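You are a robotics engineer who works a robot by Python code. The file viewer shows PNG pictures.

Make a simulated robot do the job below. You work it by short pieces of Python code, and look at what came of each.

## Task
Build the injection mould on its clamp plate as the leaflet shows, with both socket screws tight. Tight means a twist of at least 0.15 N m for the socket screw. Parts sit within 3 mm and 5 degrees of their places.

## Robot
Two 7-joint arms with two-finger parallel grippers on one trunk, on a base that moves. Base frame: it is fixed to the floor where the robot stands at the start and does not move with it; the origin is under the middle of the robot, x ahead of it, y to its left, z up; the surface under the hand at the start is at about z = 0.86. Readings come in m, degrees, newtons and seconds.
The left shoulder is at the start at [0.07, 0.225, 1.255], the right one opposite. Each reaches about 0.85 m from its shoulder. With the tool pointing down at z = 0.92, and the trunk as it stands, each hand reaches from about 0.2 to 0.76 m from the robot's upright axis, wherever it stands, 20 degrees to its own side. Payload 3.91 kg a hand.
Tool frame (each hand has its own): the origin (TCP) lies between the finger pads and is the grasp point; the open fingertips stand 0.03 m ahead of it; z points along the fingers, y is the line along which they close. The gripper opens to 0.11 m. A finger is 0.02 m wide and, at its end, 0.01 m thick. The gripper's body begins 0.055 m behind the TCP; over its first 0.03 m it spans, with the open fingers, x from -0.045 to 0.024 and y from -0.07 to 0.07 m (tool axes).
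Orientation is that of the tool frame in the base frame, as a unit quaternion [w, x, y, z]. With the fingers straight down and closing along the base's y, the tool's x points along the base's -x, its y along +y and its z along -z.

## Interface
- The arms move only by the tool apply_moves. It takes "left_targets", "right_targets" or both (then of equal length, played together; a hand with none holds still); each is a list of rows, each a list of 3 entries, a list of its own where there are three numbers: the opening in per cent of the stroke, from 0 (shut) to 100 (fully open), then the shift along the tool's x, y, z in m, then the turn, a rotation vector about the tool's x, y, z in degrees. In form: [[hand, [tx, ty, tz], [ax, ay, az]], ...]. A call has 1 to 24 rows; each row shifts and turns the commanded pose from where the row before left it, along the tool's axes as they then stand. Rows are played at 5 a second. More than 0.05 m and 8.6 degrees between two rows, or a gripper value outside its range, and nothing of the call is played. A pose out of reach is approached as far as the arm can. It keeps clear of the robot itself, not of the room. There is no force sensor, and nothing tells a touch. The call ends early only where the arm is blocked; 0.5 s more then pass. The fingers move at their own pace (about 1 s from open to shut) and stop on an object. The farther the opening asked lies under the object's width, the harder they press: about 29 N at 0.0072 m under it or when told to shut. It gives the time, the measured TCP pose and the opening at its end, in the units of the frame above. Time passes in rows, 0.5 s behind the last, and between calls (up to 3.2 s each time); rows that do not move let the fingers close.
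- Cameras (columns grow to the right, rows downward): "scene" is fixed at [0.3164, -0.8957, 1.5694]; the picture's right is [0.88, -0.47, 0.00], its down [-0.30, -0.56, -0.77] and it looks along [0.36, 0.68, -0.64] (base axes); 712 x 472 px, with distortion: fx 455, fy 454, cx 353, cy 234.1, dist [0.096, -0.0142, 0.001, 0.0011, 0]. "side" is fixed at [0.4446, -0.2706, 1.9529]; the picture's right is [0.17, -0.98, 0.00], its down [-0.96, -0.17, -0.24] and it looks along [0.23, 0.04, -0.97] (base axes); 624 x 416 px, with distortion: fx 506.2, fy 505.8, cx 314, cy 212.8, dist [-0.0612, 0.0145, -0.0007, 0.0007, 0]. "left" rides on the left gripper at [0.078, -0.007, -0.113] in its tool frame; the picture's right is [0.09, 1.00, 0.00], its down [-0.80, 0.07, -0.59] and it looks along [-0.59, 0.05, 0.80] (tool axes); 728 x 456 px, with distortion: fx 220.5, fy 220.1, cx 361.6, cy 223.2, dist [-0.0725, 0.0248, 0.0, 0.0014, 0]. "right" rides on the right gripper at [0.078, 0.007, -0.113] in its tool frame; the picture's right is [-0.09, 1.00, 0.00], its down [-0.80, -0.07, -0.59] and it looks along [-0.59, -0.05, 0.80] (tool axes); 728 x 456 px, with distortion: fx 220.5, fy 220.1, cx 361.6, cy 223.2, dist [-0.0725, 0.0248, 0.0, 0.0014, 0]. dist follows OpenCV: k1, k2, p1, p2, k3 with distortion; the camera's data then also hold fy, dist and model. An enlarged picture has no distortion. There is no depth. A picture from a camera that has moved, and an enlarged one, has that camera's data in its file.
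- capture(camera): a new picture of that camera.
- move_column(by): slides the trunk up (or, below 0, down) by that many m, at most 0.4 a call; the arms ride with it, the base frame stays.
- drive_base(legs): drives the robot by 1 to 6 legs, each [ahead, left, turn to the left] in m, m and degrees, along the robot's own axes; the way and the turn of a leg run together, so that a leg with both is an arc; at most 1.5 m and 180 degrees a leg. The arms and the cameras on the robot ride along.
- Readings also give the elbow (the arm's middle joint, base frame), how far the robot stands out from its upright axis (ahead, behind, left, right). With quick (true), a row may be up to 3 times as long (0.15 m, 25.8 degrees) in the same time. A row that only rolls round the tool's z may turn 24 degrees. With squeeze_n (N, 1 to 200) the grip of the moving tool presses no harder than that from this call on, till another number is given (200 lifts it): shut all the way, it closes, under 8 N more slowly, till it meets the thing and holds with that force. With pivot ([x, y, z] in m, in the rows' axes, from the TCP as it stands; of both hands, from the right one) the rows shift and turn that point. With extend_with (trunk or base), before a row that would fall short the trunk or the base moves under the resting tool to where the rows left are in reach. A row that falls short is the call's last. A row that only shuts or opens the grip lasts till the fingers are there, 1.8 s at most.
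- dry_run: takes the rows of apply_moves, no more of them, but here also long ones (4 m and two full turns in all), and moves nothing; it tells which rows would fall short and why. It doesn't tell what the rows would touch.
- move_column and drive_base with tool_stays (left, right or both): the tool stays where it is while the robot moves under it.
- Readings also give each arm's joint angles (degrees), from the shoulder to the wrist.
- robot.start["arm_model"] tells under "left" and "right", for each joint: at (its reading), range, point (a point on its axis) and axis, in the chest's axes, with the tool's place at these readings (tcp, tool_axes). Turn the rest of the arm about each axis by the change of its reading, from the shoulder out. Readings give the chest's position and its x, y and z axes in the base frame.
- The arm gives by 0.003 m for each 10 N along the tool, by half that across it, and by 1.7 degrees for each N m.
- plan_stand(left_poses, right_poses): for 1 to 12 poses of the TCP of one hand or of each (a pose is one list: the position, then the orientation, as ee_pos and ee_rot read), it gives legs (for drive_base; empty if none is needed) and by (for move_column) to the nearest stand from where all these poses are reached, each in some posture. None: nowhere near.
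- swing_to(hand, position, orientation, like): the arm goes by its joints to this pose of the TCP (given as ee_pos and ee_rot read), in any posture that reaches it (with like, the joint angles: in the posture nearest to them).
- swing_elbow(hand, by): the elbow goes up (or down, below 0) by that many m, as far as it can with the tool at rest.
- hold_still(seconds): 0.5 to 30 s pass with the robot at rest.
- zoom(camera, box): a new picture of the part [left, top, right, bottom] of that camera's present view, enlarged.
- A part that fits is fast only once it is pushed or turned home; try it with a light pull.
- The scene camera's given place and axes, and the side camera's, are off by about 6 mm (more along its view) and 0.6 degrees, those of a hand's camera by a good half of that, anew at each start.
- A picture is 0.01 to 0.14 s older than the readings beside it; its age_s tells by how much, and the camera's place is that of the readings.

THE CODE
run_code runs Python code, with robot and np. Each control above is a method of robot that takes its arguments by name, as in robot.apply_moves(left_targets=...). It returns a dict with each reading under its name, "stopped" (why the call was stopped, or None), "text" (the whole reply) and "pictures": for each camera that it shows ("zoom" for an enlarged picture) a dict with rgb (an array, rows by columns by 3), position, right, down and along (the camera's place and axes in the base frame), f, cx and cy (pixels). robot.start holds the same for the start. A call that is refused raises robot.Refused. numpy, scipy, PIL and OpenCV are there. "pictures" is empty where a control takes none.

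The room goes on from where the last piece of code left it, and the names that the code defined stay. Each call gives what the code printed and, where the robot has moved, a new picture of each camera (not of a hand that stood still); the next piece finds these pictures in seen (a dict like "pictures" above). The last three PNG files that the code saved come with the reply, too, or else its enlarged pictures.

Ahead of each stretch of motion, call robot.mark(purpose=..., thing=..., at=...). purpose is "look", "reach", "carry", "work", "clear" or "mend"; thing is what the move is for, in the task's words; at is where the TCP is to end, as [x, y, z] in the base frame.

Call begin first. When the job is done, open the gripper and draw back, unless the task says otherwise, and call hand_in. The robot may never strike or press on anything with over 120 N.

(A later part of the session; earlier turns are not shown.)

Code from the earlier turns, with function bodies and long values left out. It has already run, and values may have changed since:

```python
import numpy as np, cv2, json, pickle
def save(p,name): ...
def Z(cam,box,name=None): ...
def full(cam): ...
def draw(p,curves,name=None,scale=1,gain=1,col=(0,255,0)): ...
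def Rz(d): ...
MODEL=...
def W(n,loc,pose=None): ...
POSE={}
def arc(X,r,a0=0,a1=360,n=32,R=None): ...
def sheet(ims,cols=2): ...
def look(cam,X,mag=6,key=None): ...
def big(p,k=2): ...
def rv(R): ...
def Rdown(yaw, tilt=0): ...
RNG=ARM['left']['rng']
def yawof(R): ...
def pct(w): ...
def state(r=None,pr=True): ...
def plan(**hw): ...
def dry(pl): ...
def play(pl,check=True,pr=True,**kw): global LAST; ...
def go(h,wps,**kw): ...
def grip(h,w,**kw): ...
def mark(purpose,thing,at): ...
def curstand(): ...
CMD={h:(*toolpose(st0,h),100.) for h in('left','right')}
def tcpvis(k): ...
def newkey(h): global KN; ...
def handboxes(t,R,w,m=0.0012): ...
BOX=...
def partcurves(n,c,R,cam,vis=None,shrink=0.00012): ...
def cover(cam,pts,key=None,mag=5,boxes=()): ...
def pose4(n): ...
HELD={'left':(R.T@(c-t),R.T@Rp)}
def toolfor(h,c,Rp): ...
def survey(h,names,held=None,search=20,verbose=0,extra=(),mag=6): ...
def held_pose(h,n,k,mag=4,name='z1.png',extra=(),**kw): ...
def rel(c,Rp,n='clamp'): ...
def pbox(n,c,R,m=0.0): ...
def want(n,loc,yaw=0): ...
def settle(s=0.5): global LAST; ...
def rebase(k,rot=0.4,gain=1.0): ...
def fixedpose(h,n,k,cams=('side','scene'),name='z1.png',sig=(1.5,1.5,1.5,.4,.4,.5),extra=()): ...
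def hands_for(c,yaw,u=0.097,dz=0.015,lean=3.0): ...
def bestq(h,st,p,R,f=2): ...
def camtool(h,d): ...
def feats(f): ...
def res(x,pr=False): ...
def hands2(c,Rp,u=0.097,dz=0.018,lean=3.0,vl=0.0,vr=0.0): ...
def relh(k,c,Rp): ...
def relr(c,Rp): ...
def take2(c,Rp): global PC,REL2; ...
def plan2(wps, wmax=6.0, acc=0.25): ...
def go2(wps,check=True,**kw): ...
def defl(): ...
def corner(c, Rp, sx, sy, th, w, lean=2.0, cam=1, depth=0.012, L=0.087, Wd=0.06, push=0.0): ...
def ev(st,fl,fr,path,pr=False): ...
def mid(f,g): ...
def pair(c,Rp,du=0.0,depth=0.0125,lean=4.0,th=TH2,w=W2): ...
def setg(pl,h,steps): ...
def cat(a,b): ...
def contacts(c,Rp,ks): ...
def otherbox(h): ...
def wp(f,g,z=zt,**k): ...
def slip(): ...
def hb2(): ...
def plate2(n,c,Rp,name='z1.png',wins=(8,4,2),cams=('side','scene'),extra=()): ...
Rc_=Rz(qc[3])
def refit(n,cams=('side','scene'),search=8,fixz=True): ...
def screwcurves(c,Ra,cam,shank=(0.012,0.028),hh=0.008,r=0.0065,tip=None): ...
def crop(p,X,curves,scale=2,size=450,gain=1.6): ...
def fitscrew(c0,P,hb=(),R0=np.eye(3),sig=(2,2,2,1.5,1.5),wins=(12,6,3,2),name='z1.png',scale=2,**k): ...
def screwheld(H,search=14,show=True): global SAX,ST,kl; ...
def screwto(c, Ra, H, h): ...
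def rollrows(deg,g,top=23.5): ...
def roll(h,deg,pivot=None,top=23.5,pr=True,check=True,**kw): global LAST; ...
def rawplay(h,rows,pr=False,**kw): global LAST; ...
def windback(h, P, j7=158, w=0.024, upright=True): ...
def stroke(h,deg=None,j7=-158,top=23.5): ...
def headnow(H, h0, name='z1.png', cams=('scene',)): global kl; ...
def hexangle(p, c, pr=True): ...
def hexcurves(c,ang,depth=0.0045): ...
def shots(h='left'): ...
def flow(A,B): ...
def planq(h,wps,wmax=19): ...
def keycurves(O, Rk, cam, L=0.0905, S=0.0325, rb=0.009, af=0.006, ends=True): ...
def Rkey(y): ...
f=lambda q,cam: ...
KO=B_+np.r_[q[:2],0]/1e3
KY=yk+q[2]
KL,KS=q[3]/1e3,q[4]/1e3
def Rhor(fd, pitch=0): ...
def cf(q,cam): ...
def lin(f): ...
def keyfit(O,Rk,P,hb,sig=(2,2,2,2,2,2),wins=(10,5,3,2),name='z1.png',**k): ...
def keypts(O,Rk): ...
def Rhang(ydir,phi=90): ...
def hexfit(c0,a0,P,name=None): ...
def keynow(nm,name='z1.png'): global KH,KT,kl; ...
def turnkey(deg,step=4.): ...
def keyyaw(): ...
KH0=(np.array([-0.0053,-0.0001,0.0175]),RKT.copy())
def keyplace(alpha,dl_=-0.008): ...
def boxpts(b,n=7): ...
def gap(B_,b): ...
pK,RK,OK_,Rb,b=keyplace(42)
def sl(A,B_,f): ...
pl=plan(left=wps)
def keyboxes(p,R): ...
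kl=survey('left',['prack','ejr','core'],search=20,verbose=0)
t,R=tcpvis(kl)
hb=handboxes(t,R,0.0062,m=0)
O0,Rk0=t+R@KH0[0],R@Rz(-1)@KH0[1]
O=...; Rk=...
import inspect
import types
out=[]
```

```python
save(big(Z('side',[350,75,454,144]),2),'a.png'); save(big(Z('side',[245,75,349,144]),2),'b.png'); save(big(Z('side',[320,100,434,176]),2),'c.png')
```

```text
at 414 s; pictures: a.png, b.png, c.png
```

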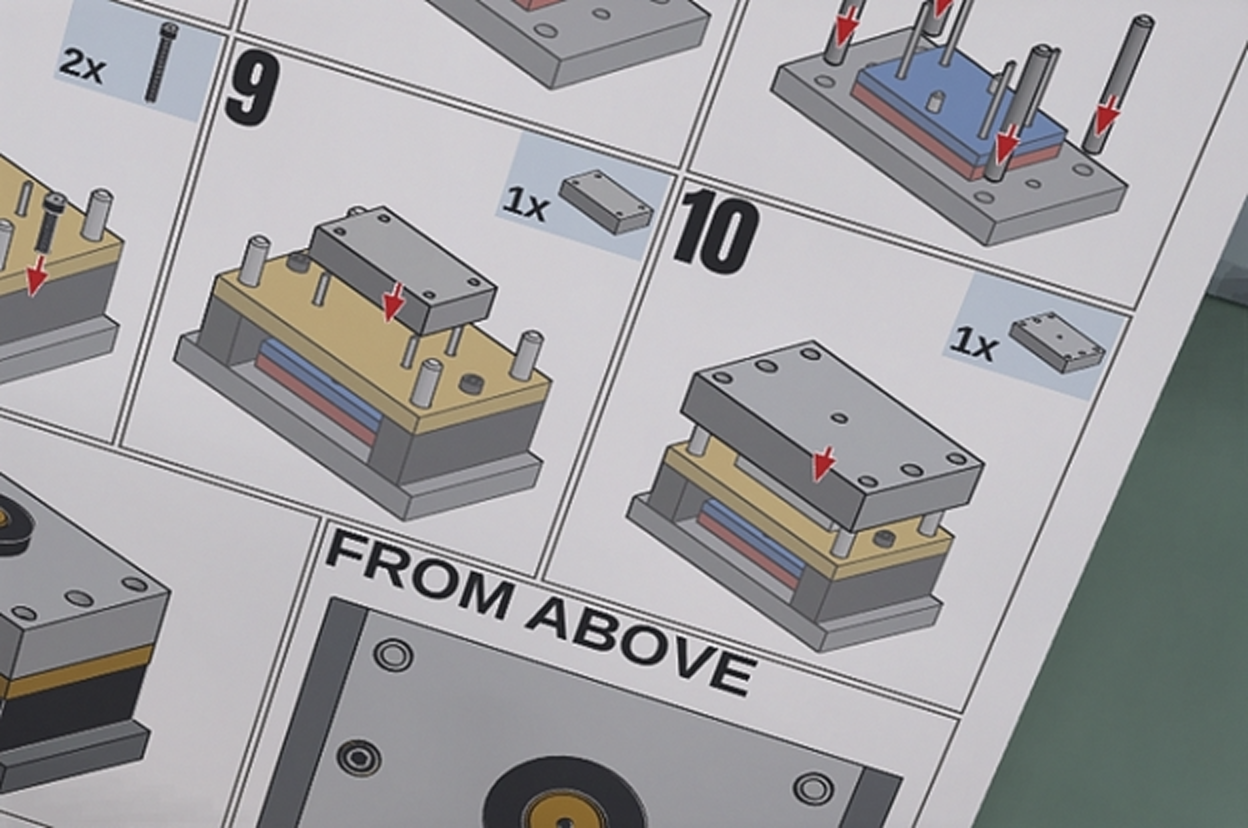

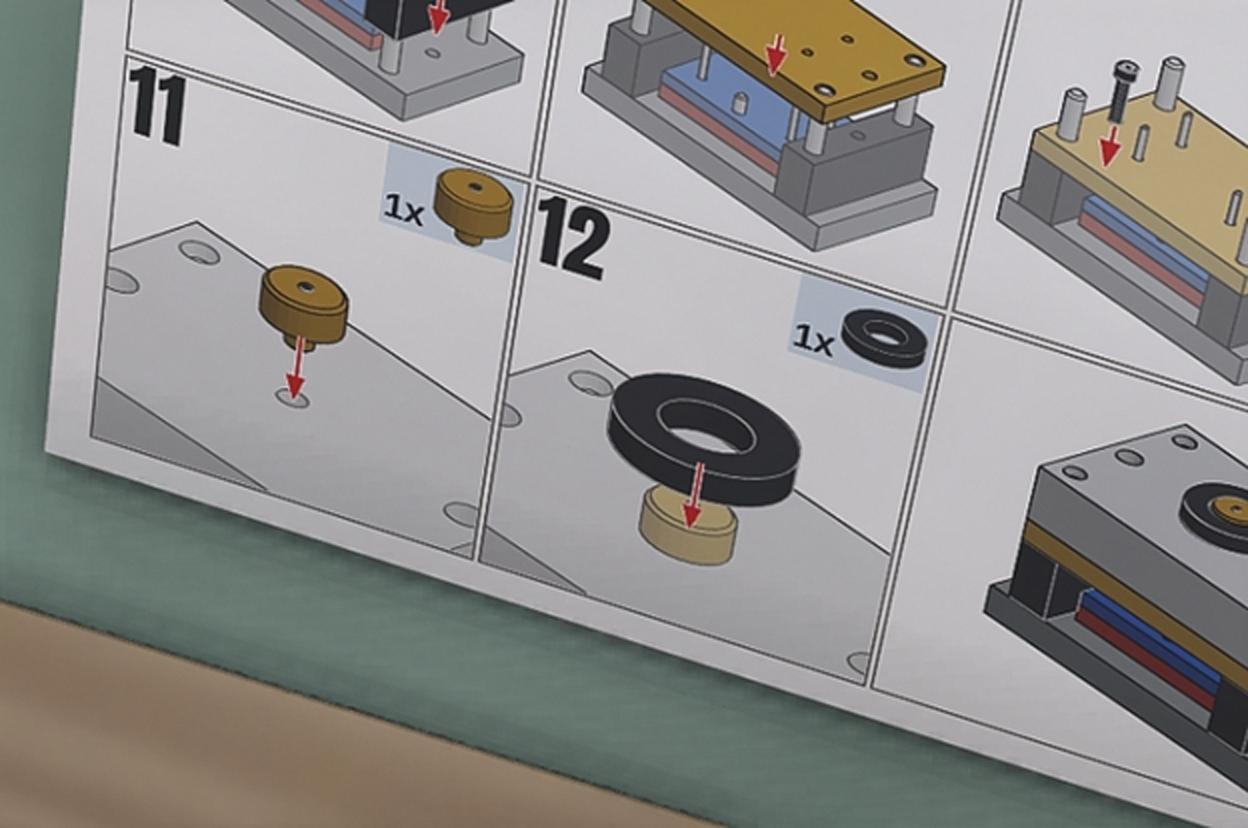

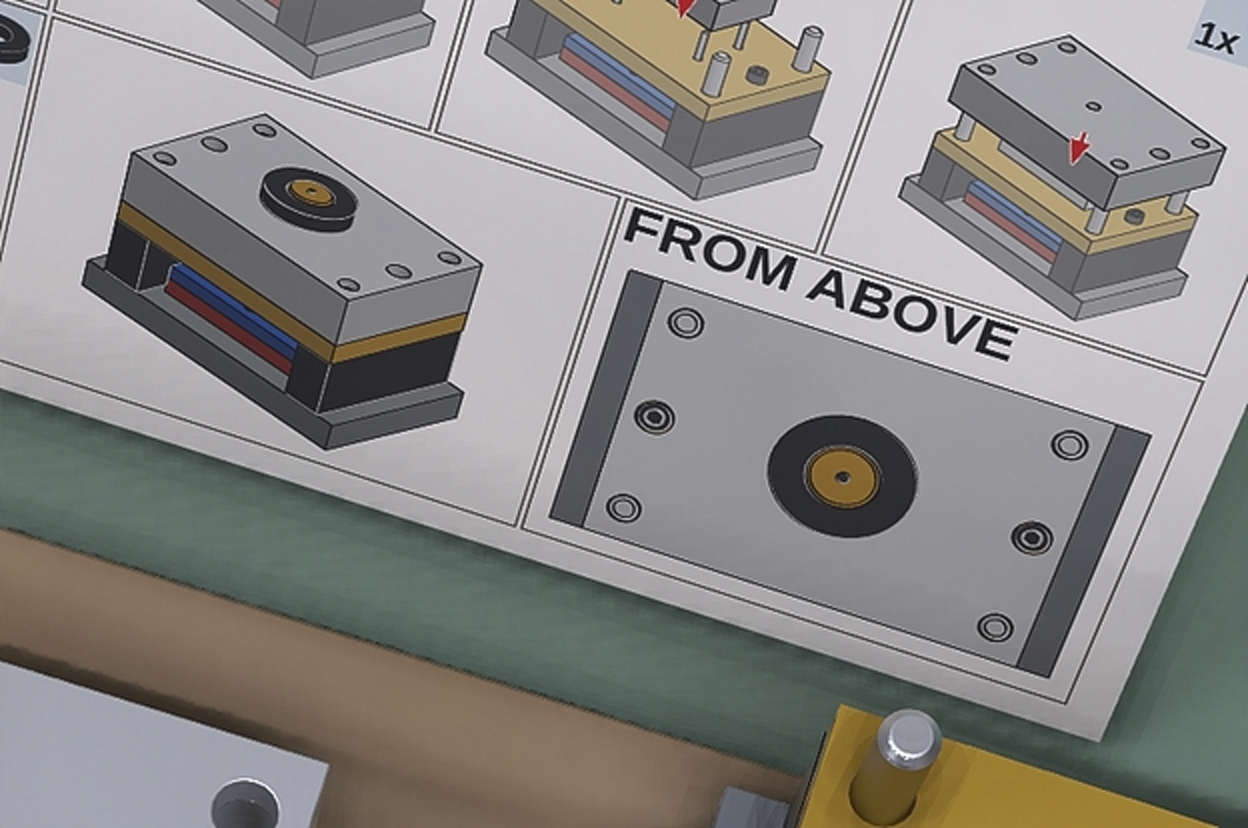

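```python
t,R=tcpvis(kl); print(t, CMD['left'][0])
obs=[pbox('ejr',*pose4('ejr')),pbox('prack',*pose4('prack')),pbox('core',*pose4('core'))]
O=pK+RK@KH0[0]; Rk=RK@KH0[1]
print('O',O,'tip',O+Rk[:,1]*KS,'end',O+Rk[:,0]*KL)
hz_=np.r_[RK[:2,2],0]; hz_/=np.linalg.norm(hz_)
back=-Rkey(KY)[:,1]; print(hz_,back)
for nm,dv in (('0',np.zeros(3)),('h10',back*0.01),('h20',back*0.02),('h20u5',back*0.02+[0,0,0.005]),('h25u10',back*0.025+[0,0,0.01]),('h30u15',back*0.03+[0,0,0.015]),('z30',-RK[:,2]*0.03)):
    B_=handboxes(pK+dv,RK,0.012,m=0); print(nm,[round(gap(B_,b),1) for b in obs],'zmin',np.vstack([boxpts(x) for x in B_])[:,2].min())
refit('core')
print(POSE['core'])
```

```text
[0.6957 0.0764 0.9207] [0.6963 0.0761 0.9205]
O [0.7064 0.0658 0.8983] tip [0.7268 0.0558 0.8748] end [0.7214 0.153  0.8745]
[ 0.9    -0.4359  0.    ] [-0.9854  0.1703 -0.    ]
0 [np.float64(10.5), np.float64(14.7), np.float64(17.3)] zmin 0.8750587706337987
h10 [np.float64(3.3), np.float64(24.7), np.float64(15.0)] zmin 0.8750587706337987
h20 [np.float64(0.8), np.float64(34.7), np.float64(12.7)] zmin 0.8750587706337987
h20u5 [np.float64(4.4), np.float64(34.7), np.float64(15.1)] zmin 0.8800587706337987
h25u10 [np.float64(3.9), np.float64(40.0), np.float64(16.1)] zmin 0.8850587706337987
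h30u15 [np.float64(4.2), np.float64(45.7), np.float64(18.6)] zmin 0.8900587706337987
z30 [np.float64(15.4), np.float64(38.1), np.float64(22.6)] zmin 0.8965934540218495
core 4 moved [ 0.06  0.02 -0.   -0.04] rms 1.55
[   0.5586    0.1517    0.8969 -174.8649]
at 414 s; pictures: 2432_zoom.png, 2433_zoom.png, 2435_zoom.png
```

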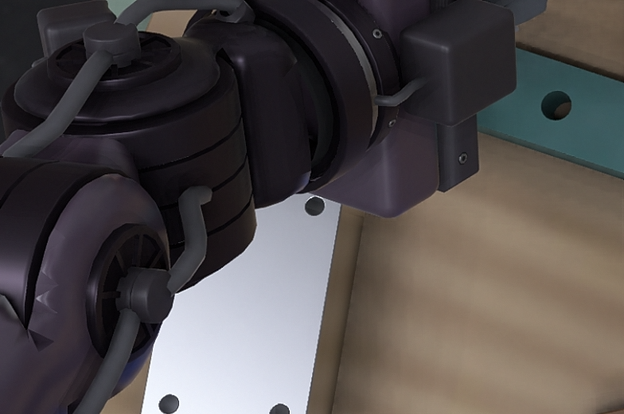

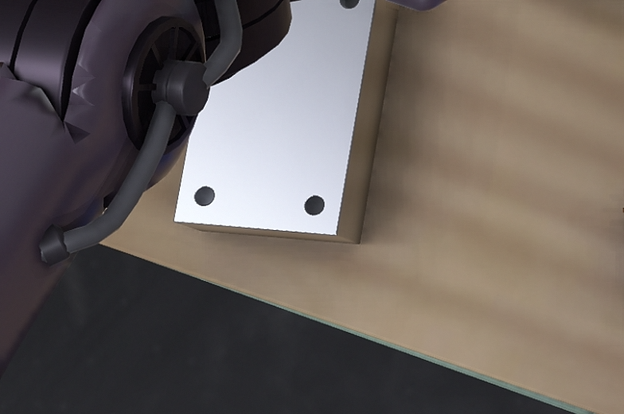

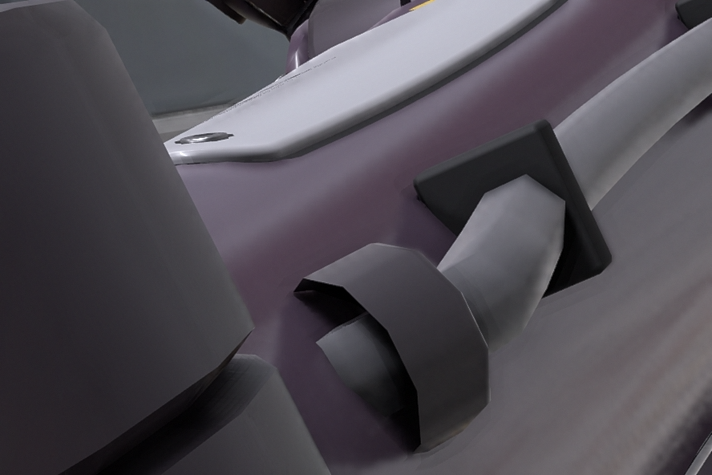

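```python
st=curstand(); print(st)
cc,Rcc=pose4('core'); cm_,Rm_=want('clamp',(0,0,86.7))
for y0_,y1_ in ((-174.8,-98.7),(5.2,-98.7),(5.2,81.3),(-174.8,81.3)):
    a=bestq('left',st,cc+[0,0,0.012],Rdown(y0_)); b=bestq('left',st,cm_+[0,0,0.03],Rdown(y1_)); print(y0_,y1_,np.round(a[0]),round(a[1]),np.round(b[0]),round(b[1]))
print(RNG)
for f in (0.2,0.35,0.5,0.65,0.8):
    for z in (0.97,1.0,1.03):
        for off in (0,0.05):
            p=cc+(cm_-cc)*f; p[2]=z; p[0]+=off; q,m=bestq('left',st,p,Rdown(-174.8+76*f)); print(f,z,off,np.round(p,3),None if q is None else np.round(q),round(m))
```

```text
(np.float64(0.19522319810251704), np.float64(-0.3423288374102092), -9.350000000000001, 1.3161)
-174.8 -98.7 [ 56. 104. -95.  90. -52.   8. -79.] 32 [ 102.    8. -127.   61.  -64.   27.   65.] 20
5.2 -98.7 [ 56. 104. -95.  90. -52.   8. 101.] 32 [ 102.    8. -127.   61.  -64.   27.   65.] 20
5.2 81.3 [ 56. 104. -95.  90. -52.   8. 101.] 32 [ 102.    8. -127.   61.  -64.   27. -115.] 20
-174.8 81.3 [ 56. 104. -95.  90. -52.   8. -79.] 32 [ 102.    8. -127.   61.  -64.   27. -115.] 20
[[ -66.  170.]
 [ -23.  147.]
 [-147.  147.]
 [   2.  144.]
 [ -84.   84.]
 [-115.  115.]
 [-172.  172.]]
0.2 0.97 0 [0.596 0.03  0.97 ] [ 55. 101. -77. 106. -68.   0. -46.] 16
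0.2 0.97 0.05 [0.646 0.03  0.97 ] [ 72.  92. -88.  94. -74.  -1. -49.] 10
0.2 1.0 0 [0.596 0.03  1.   ] [ 61. 103. -76. 108. -74.   1. -46.] 10
0.2 1.0 0.05 [0.646 0.03  1.   ] [ 83.  93. -93.  96. -80.  -1. -49.] 4
0.2 1.03 0 [0.596 0.03  1.03 ] [ 58. 104. -69. 109. -78.   4. -45.] 6
0.2 1.03 0.05 [0.646 0.03  1.03 ] [ 63.  94. -69.  97. -84.   1. -49.] 0
0.35 0.97 0 [ 0.624 -0.062  0.97 ] [ 110.   88. -126.  108.  -74.   -4.  -20.] 10
0.35 0.97 0.05 [ 0.674 -0.062  0.97 ] [ 111.   78. -130.   98.  -70.    2.  -22.] 14
0.35 1.0 0 [ 0.624 -0.062  1.   ] [ 124.   89. -135.  110.  -80.   -3.  -20.] 4
0.35 1.0 0.05 [ 0.674 -0.062  1.   ] [ 121.   78. -136.  100.  -74.    3.  -21.] 10
0.35 1.03 0 [ 0.624 -0.062  1.03 ] None -1
0.35 1.03 0.05 [ 0.674 -0.062  1.03 ] [ 131.   78. -141.  101.  -78.    5.  -21.] 6
0.5 0.97 0 [ 0.653 -0.153  0.97 ] [ 108.   69. -128.  107.  -68.   -0.    7.] 16
0.5 0.97 0.05 [ 0.703 -0.153  0.97 ] [ 106.   62. -128.   95.  -66.    5.    3.] 18
0.5 1.0 0 [ 0.653 -0.153  1.   ] [ 118.   69. -134.  109.  -70.    3.    9.] 13
0.5 1.0 0.05 [ 0.703 -0.153  1.   ] [ 114.   62. -132.   98.  -68.    8.    4.] 15
0.5 1.03 0 [ 0.653 -0.153  1.03 ] [ 123.   69. -135.  111.  -74.    6.    9.] 10
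0.5 1.03 0.05 [ 0.703 -0.153  1.03 ] [ 118.   62. -132.   99.  -72.   10.    4.] 12
0.65 0.97 0 [ 0.681 -0.245  0.97 ] [ 105.   50. -126.  100.  -64.    5.   30.] 20
0.65 0.97 0.05 [ 0.731 -0.245  0.97 ] [ 103.   45. -125.   87.  -64.   10.   24.] 20
0.65 1.0 0 [ 0.681 -0.245  1.   ] [ 111.   51. -128.  102.  -66.    8.   31.] 18
0.65 1.0 0.05 [ 0.731 -0.245  1.   ] [ 108.   45. -127.   89.  -66.   13.   25.] 18
0.65 1.03 0 [ 0.681 -0.245  1.03 ] [ 116.   51. -130.  104.  -68.   11.   32.] 16
0.65 1.03 0.05 [ 0.731 -0.245  1.03 ] [ 113.   45. -128.   91.  -68.   15.   25.] 16
0.8 0.97 0 [ 0.709 -0.336  0.97 ] [ 102.   32. -125.   87.  -62.   12.   48.] 22
0.8 0.97 0.05 [ 0.759 -0.336  0.97 ] [ 100.   27. -126.   73.  -62.   18.   41.] 21
0.8 1.0 0 [ 0.709 -0.336  1.   ] [ 106.   33. -125.   89.  -64.   14.   49.] 20
0.8 1.0 0.05 [ 0.759 -0.336  1.   ] [ 104.   28. -127.   75.  -64.   20.   42.] 20
0.8 1.03 0 [ 0.709 -0.336  1.03 ] [ 112.   32. -128.   91.  -64.   18.   50.] 19
0.8 1.03 0.05 [ 0.759 -0.336  1.03 ] [ 108.   28. -127.   77.  -66.   22.   42.] 18
at 414 s; pictures: none, as the robot has not moved
```

```python
p0=CMD['left'][0].copy(); pd=p0-[0,0,0.0106]
mark('carry','hex key',pd)
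go('left',[dict(p=pd,v=0.005)])
w1=pd+back*0.012+[0,0,0.004]; w2=w1-RK[:,2]*0.035
mark('clear','hex key',w2)
grip('left',0.012)
go('left',[dict(p=w1,v=0.006,b=0.005),dict(p=w2,v=0.015)])
save(big(look('side',KO+[0,0.04,0],5),2),'a.png')
```

```text
3 rows left p [697.   74.3 910.5] yaw -99.72 tilt [ 35.84 -17.38] w 5.3 | meas-cmd [ 0.7 -1.8  0.6] [-0.04  0.11  0.06] q [111, 109, -145, 87, -15, 15, -3]
t 414.7 base [0.1428, -0.3673, -17.8] chest [0.1479, -0.3685, 1.3161] stopped None
1 rows left p [696.   75.5 910.5] yaw -99.72 tilt [ 35.85 -17.51] w 12.5 | meas-cmd [-0.3 -0.6  0.6] [-0.23  0.1   0.07] q [111, 109, -145, 87, -15, 15, -3]
t 415.5 base [0.1428, -0.3673, -17.8] chest [0.1479, -0.3685, 1.3161] stopped None
5 rows left p [662.5  88.8 937.1] yaw -99.72 tilt [ 35.84 -17.38] w 12.5 | meas-cmd [-0.1  0.  -1.9] [-0.04  0.11  0.06] q [102, 117, -131, 93, -22, 16, -7]
t 416.9 base [0.1428, -0.3673, -17.8] chest [0.1448, -0.3677, 1.3179] stopped None
at 417 s; pictures: scene, left, side, a.png
```

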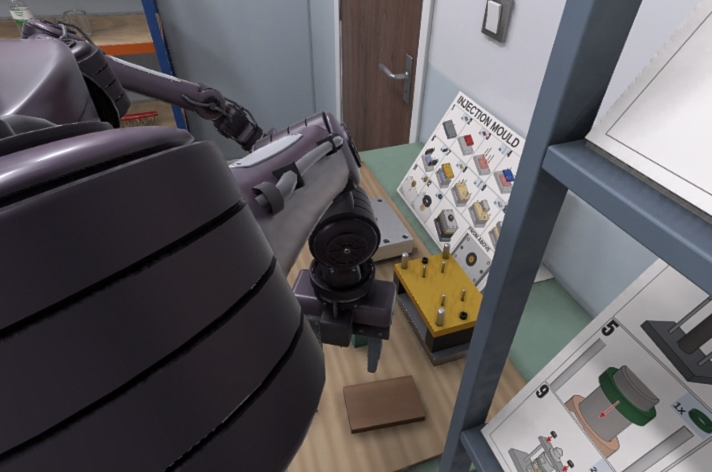

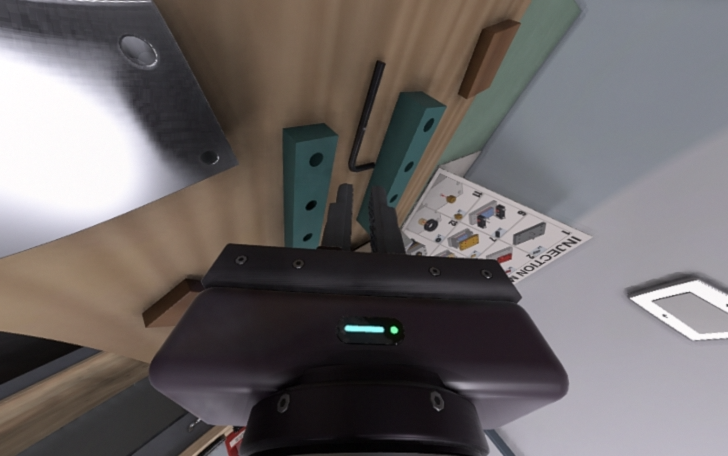

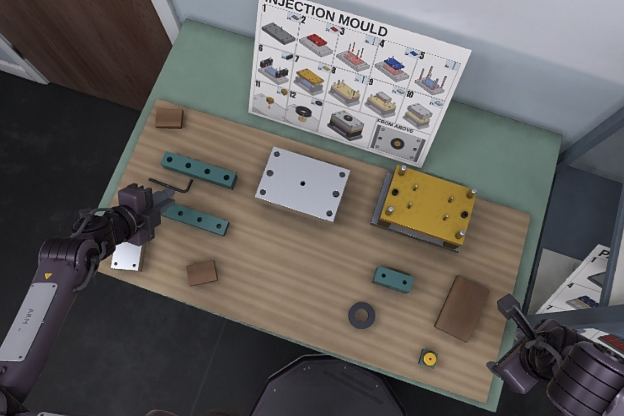

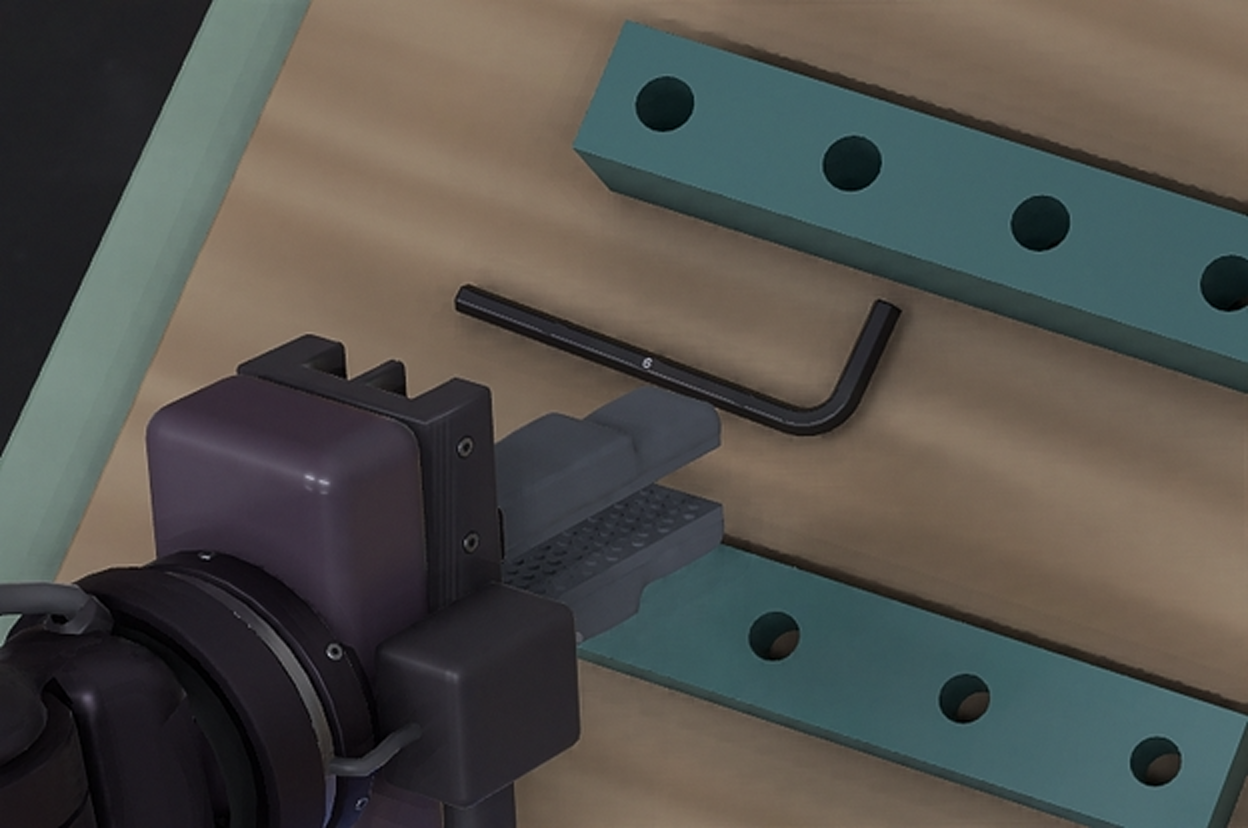

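```python
Rg=Rdown(POSE['core'][3]); ph=cc+[0,0,0.045]
wps=[dict(p=(CMD['left'][0]+ph)/2+[0,0,0.035],R=sl(RK,Rg,0.5),g=pct(0.05),b=0.04),dict(p=ph,R=Rg,g=pct(0.082))]
pl=plan(left=wps)
for p,R,g in pl['left']:
    B_=handboxes(p,R,g/100*0.11,m=0); print(np.round(p*1e3),[round(gap(B_,b)) for b in obs])
print(dry(pl))
```

```text
[660.  90. 941.] [17, 58, 32]
[654.  94. 945.] [19, 65, 40]
[645.  99. 951.] [23, 74, 41]
[636. 105. 957.] [29, 84, 36]
[628. 110. 962.] [38, 93, 29]
[619. 115. 964.] [46, 102, 26]
[610. 121. 965.] [54, 110, 27]
[601. 126. 965.] [58, 118, 27]
[593. 131. 962.] [57, 127, 25]
[584. 136. 958.] [56, 137, 23]
[575. 142. 953.] [57, 148, 20]
[567. 147. 947.] [62, 160, 18]
[561. 150. 943.] [68, 169, 18]
[559. 152. 942.] [71, 173, 19]
every row is in reach
at 417 s; pictures: scene, side
```

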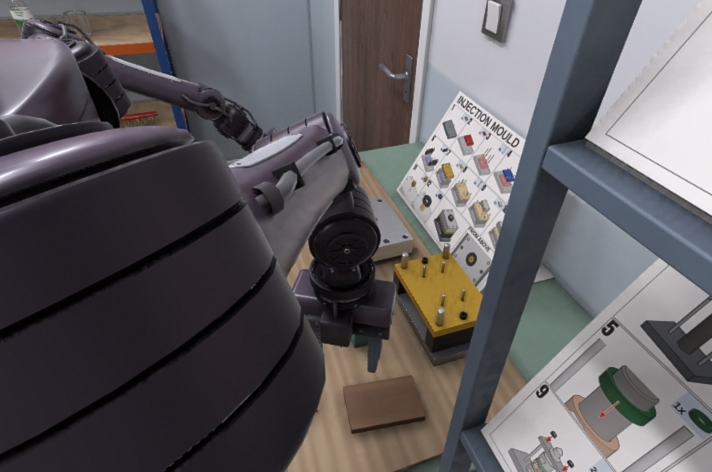

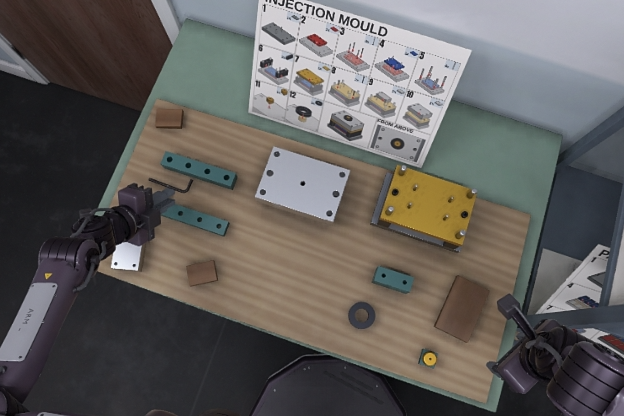

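```python
mark('reach','core insert',cc+[0,0,0.011])
play(pl); settle()
kl=survey('left',['core'],search=24,verbose=1); t,R=tcpvis(kl); print((t-CMD['left'][0])*1e3, np.degrees(rv(R@CMD['left'][1].T)))
p=look('left',cc,3,kl); save(draw(p,partcurves('core',*pose4('core'),p['position'])[0],scale=2),'z1.png')
```

```text
14 rows left p [558.9 153.  941.4] yaw -174.96 tilt [-0.12  0.11] w 85.4 | meas-cmd [ 0.3  1.3 -0.5] [ 0.11  0.12 -0.09] q [70, 107, -100, 91, -61, 5, -82]
t 420.6 base [0.1428, -0.3673, -17.8] chest [0.1475, -0.3683, 1.3218] stopped None
left core 1 off [-0.26  0.94] d 6.93 0.24 0.89 
left core 2 off [-0.94  0.68] d 6.95 0.27 0.84 
left core 3 off [-0.21  0.64] d 6.83 0.12 1.00 
resect l146 3 [ 1.34 -0.54  1.14] [-0.08  0.04 -0.06] rms 0.26
[ 0.9775  0.9127 -0.576 ] [-0.2819 -0.1709 -0.09  ]
at 421 s; pictures: scene, left, side, z1.png
```

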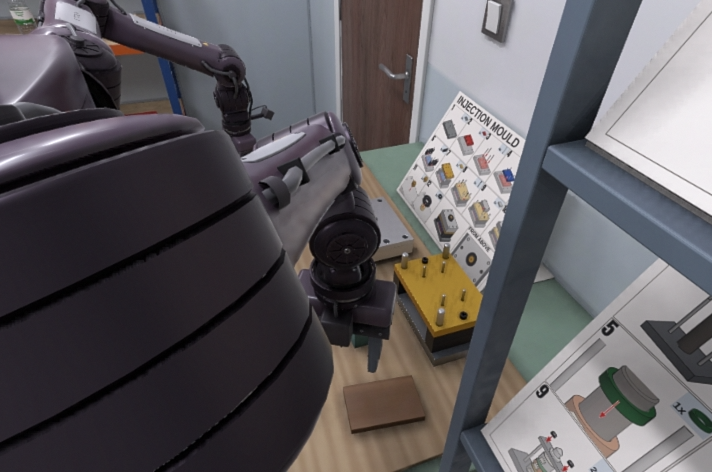

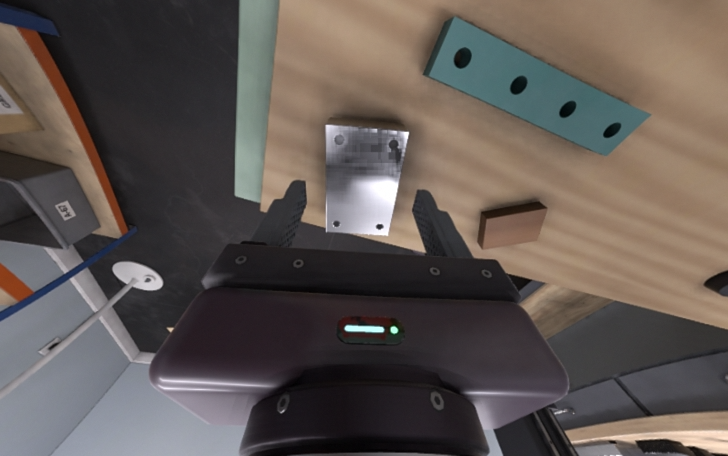

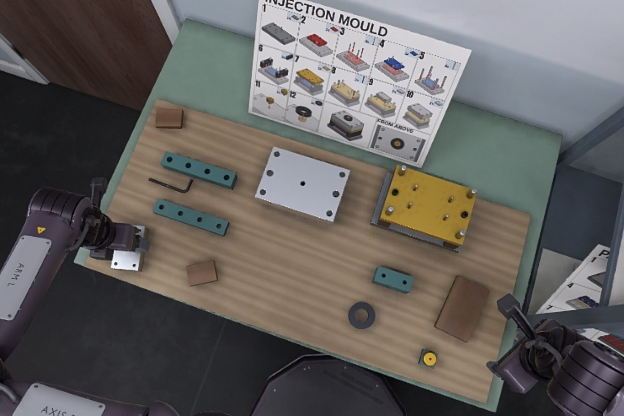

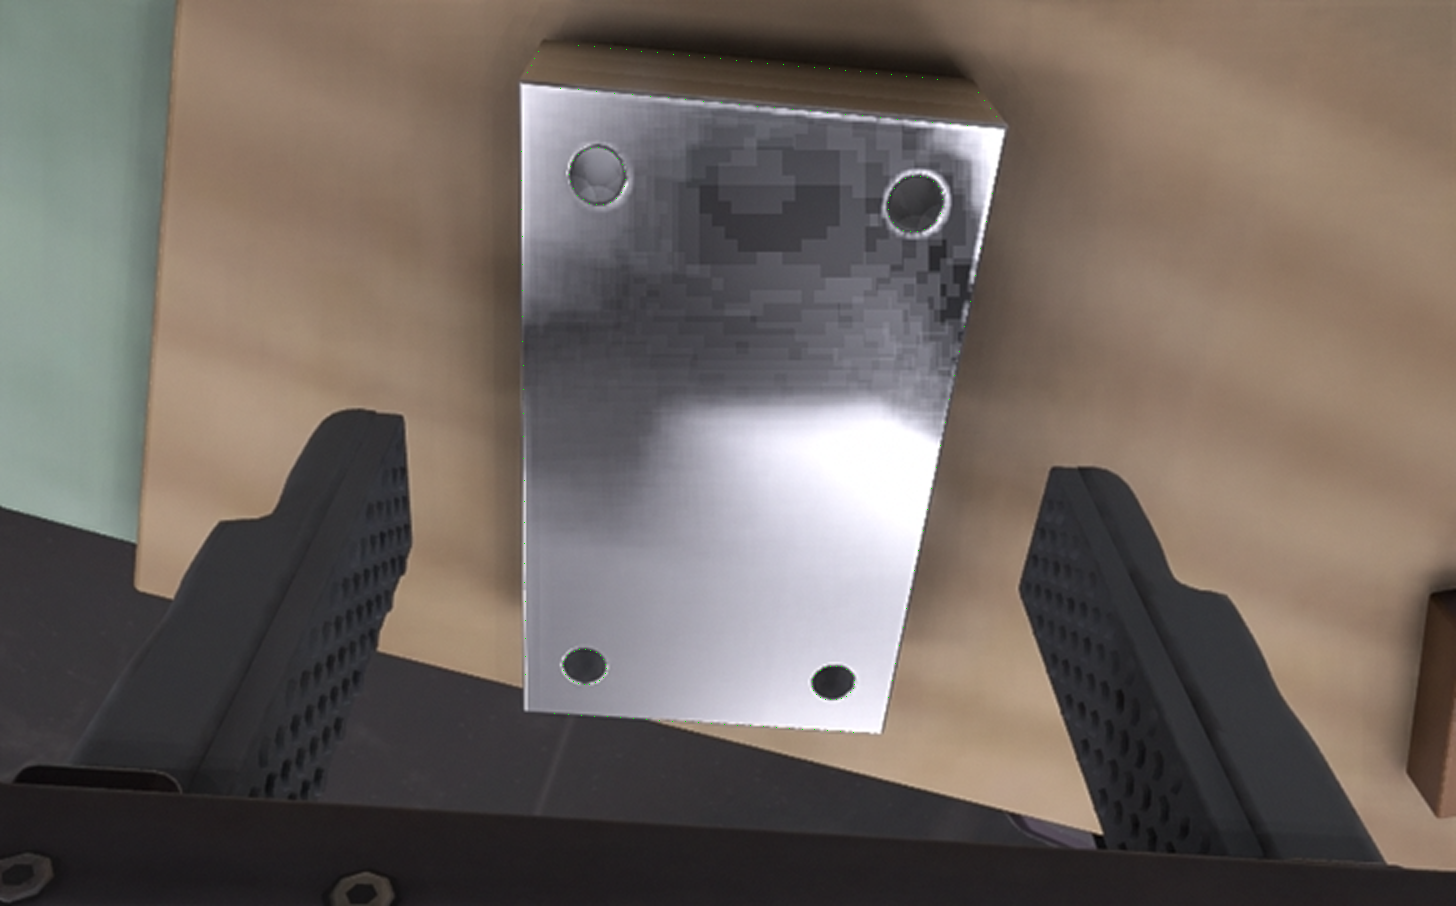

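```python
rebase(kl,rot=0.3,gain=0.8)
pg=cc+[0,0,0.0105]
go('left',[dict(p=cc+[0,0,0.03],R=Rg,g=pct(0.074),v=0.015,b=0.005),dict(p=pg,g=pct(0.069),v=0.012)],pr=False)
grip('left',0.0)
t,R=CMD['left'][:2]; HELD['left']=(R.T@(cc-t),R.T@Rcc)
mark('carry','core insert',cm_+[0,0,0.0105])
go('left',[dict(p=pg+[0,0,0.03],v=0.015)])
kl=newkey('left'); c,Rp=held_pose('left','core',kl,mag=3)
```

```text
vis-cmd [ 0.98  0.91 -0.58] [-0.28 -0.17 -0.09]
1 rows left p [557.4 151.7 908.1] yaw -174.84 tilt [-0.11 -0.12] w 59.5 | meas-cmd [-1.2 -0.   0.7] [-0.12  0.11  0.02] q [68, 104, -104, 88, -54, 6, -81]
t 423.2 base [0.1429, -0.3673, -17.8] chest [0.1476, -0.3682, 1.3219] stopped None
3 rows left p [558.1 150.6 937.5] yaw -174.96 tilt [0.11 0.12] w 59.5 | meas-cmd [-0.5 -1.1  0.1] [ 0.12 -0.11 -0.09] q [68, 107, -99, 92, -60, 5, -82]
t 424.3 base [0.1428, -0.3673, -17.8] chest [0.147, -0.3674, 1.3224] stopped None
fit [-0.09  0.2  -0.02  0.6  -0.6  -0.05] sd [0.02 0.02 0.05 0.1  0.04 0.02] inl [(96, 186), (90, 186)]
held [558.06 151.72 926.96] yaw -174.97 tilt [-0.62 -0.61] in tool [-0.07 -0.2  10.52]
at 424 s; pictures: scene, left, side, z1.png
```

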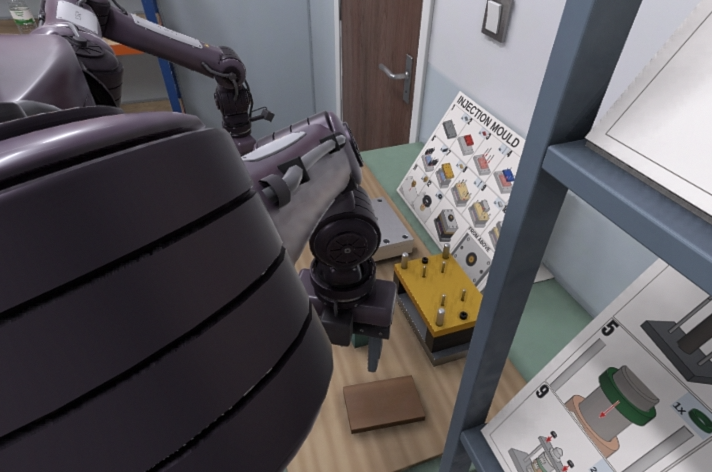

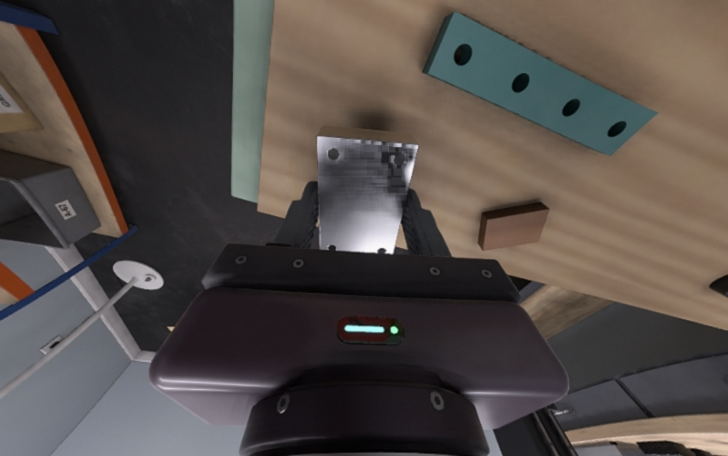

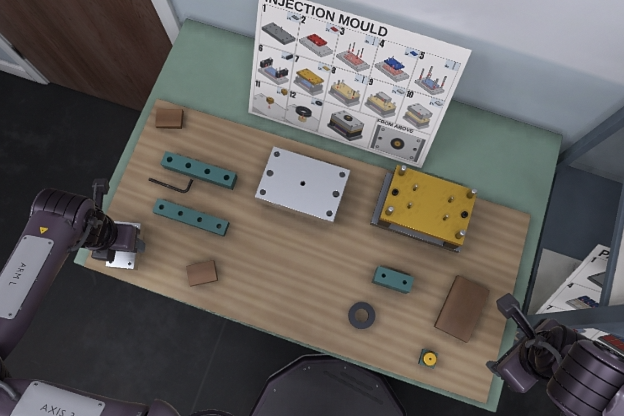

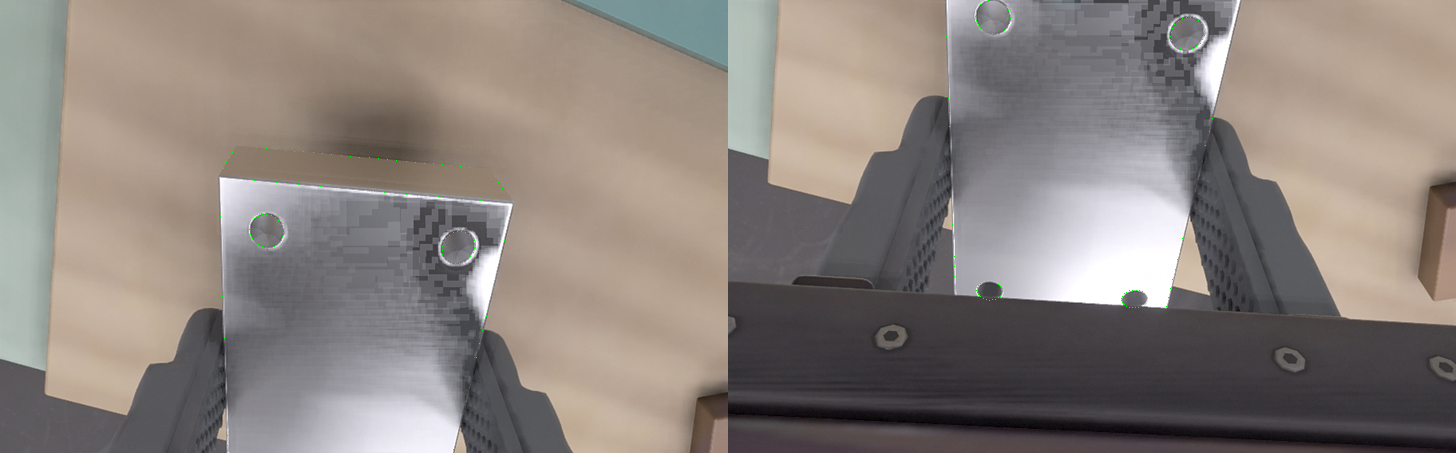

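```python
refit('yellow#1')
ims=[]
for loc in ((-38,20),(38,20),(-38,-20),(38,-20)):
    X=W('clamp',np.array([*loc,86.2])/1e3)
    for cm in ('side','scene'):
        p=look(cm,X-[0,0,0.01],6); ims.append(crop(p,X-[0,0,0.01],[arc(X-[0,0,0.0012],0.0025),arc(W('yellow#1',np.array([*loc,0])/1e3),0.0033)],3,size=330))
save(sheet(ims,4),'z1.png')
```

```text
yellow#1 15 moved [-0.03 -0.2   0.01 -0.03] rms 0.11
at 424 s; pictures: z1.png
```

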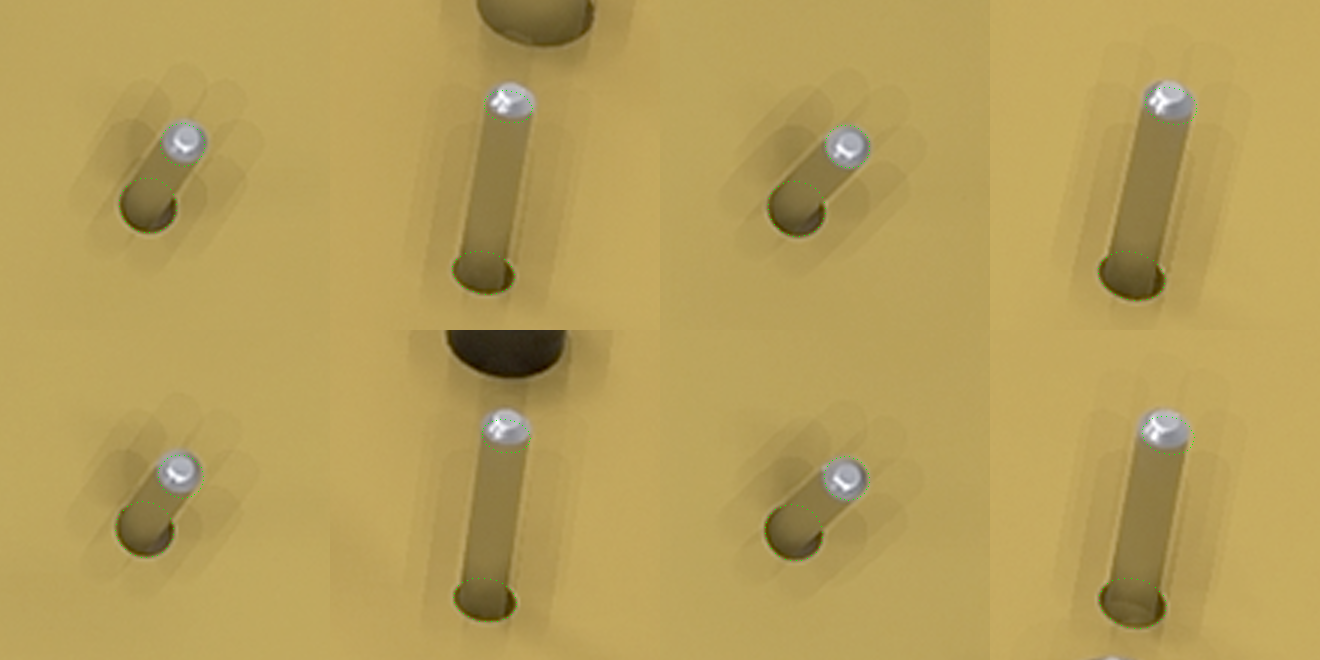

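```python
HELD['left']=(np.array([0,-0.0001,0.0105]),np.diag([-1.,1,-1]))
pH,RH=toolfor('left',*want('clamp',(0,0,118)))
p0,R0=CMD['left'][:2]; print(pH,yawof(RH))
wps=[dict(p=[0.60,0.06,0.968],R=sl(R0,RH,0.2),b=0.05),dict(p=[0.675,-0.09,0.985],R=sl(R0,RH,0.5),b=0.08),dict(p=[0.735,-0.29,1.04],R=sl(R0,RH,0.85),b=0.06),dict(p=pH+[0,0,0.02],R=RH,b=0.012),dict(p=pH,v=0.008)]
pl=plan(left=wps)
obs=[pbox('ejr',*pose4('ejr')),pbox('prack',*pose4('prack')),pbox('top',*pose4('top')),(W('clamp',[0,0,0.048]),Rc_,np.array([0.087,0.06,0.0482]))]
for p,R,g in pl['left']:
    B_=handboxes(p,R,0.06,m=0)+[pbox('core',p+R@HELD['left'][0],R@HELD['left'][1])]; q,m=bestq('left',curstand(),p,R); print(np.round(p*1e3),[round(gap(B_,b)) for b in obs],round(m))
print(dry(pl))
```

```text
[ 0.7468 -0.4581  1.0215] -98.68590175849899
[564. 139. 941.] [32, 133, 216, 447] 26
[577. 112. 951.] [28, 116, 190, 418] 24
[594.  73. 962.] [37, 95, 159, 377] 18
[613.  33. 971.] [45, 74, 121, 333] 14
[633.  -7. 976.] [50, 56, 79, 290] 10
[653. -47. 981.] [55, 47, 42, 250] 10
[670. -87. 987.] [63, 57, 27, 213] 13
[ 686. -128.  996.] [87, 75, 35, 181] 14
[ 699. -170. 1007.] [117, 105, 46, 137] 16
[ 711. -211. 1018.] [154, 143, 57, 96] 16
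[ 724. -253. 1029.] [194, 183, 68, 58] 17
[ 733. -296. 1037.] [234, 225, 76, 22] 18
[ 738. -341. 1040.] [275, 267, 80, 15] 18
[ 742. -385. 1041.] [316, 309, 97, 16] 19
[ 745. -426. 1041.] [353, 348, 125, 16] 19
[ 746. -449. 1041.] [376, 371, 144, 16] 19
[ 747. -457. 1036.] [381, 377, 148, 11] 19
[ 747. -458. 1029.] [381, 376, 145, 4] 20
[ 747. -458. 1022.] [379, 375, 142, 0] 20
every row is in reach
at 424 s; pictures: scene, side
```

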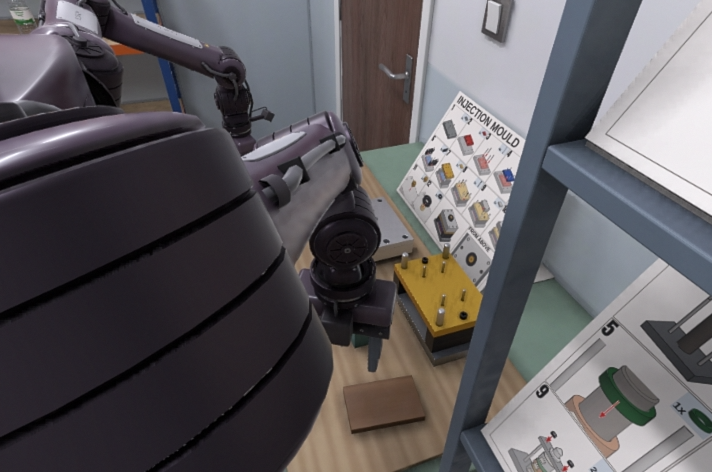

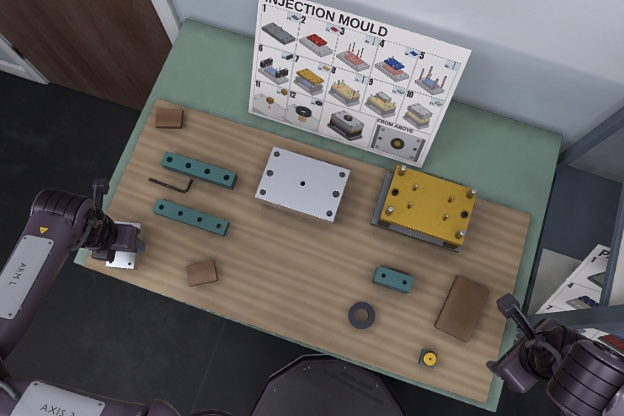

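```python
wps[2]['p']=[0.735,-0.29,1.044]; wps[3]['p']=pH+[0,0,0.024]
go('left',wps); settle()
kl=survey('left',['yellow#1','top'],held='core',search=24,verbose=1)
c,Rp=held_pose('left','core',kl,mag=3,sig=(1,1,1,.3,.3,.5)); rel(c,Rp)
c2,R2=fixedpose('left','core',kl,name='z2.png')
```

```text
20 rows left p [ 745.1 -460.6 1020.6] yaw -98.92 tilt [0.09 0.07] w 59.5 | meas-cmd [-1.7 -2.5 -0.9] [ 0.07 -0.09 -0.24] q [100, 11, -117, 61, -72, 20, 60]
t 429.4 base [0.1428, -0.3673, -17.8] chest [0.1494, -0.3734, 1.3191] stopped None
left yellow#1 0 off [-0.01 -0.28] d 13.16 0.20 0.81 
left yellow#1 2 off [ 0.22 -0.22] d 13.07 0.20 0.92 
resect l148 2 [-0.09  0.17  0.42] [0.03 0.01 0.05] rms 0.04
fit [-0.01  0.29  0.67  0.19  0.11 -0.01] sd [0.02 0.02 0.05 0.05 0.1  0.03] inl [(89, 185), (80, 185)]
held [ 744.65 -460.2  1011.73] yaw -98.99 tilt [ 0.09 -0.31] in tool [ 0.28 -0.15  9.83]
rel to clamp [  2.37  -1.71 118.68] yaw -0.31 tilt [0.29 0.14]
fit [-1.49 -1.78  0.72 -0.41 -0.47 -0.17] sd [0.06 0.06 0.09 0.06 0.08 0.04] inl [(18, 131), (114, 151)]
rel to clamp [  4.36  -2.92 119.41] yaw -0.48 tilt [-0.05 -0.38]
at 430 s; pictures: scene, left, side, z1.png, z2.png
```

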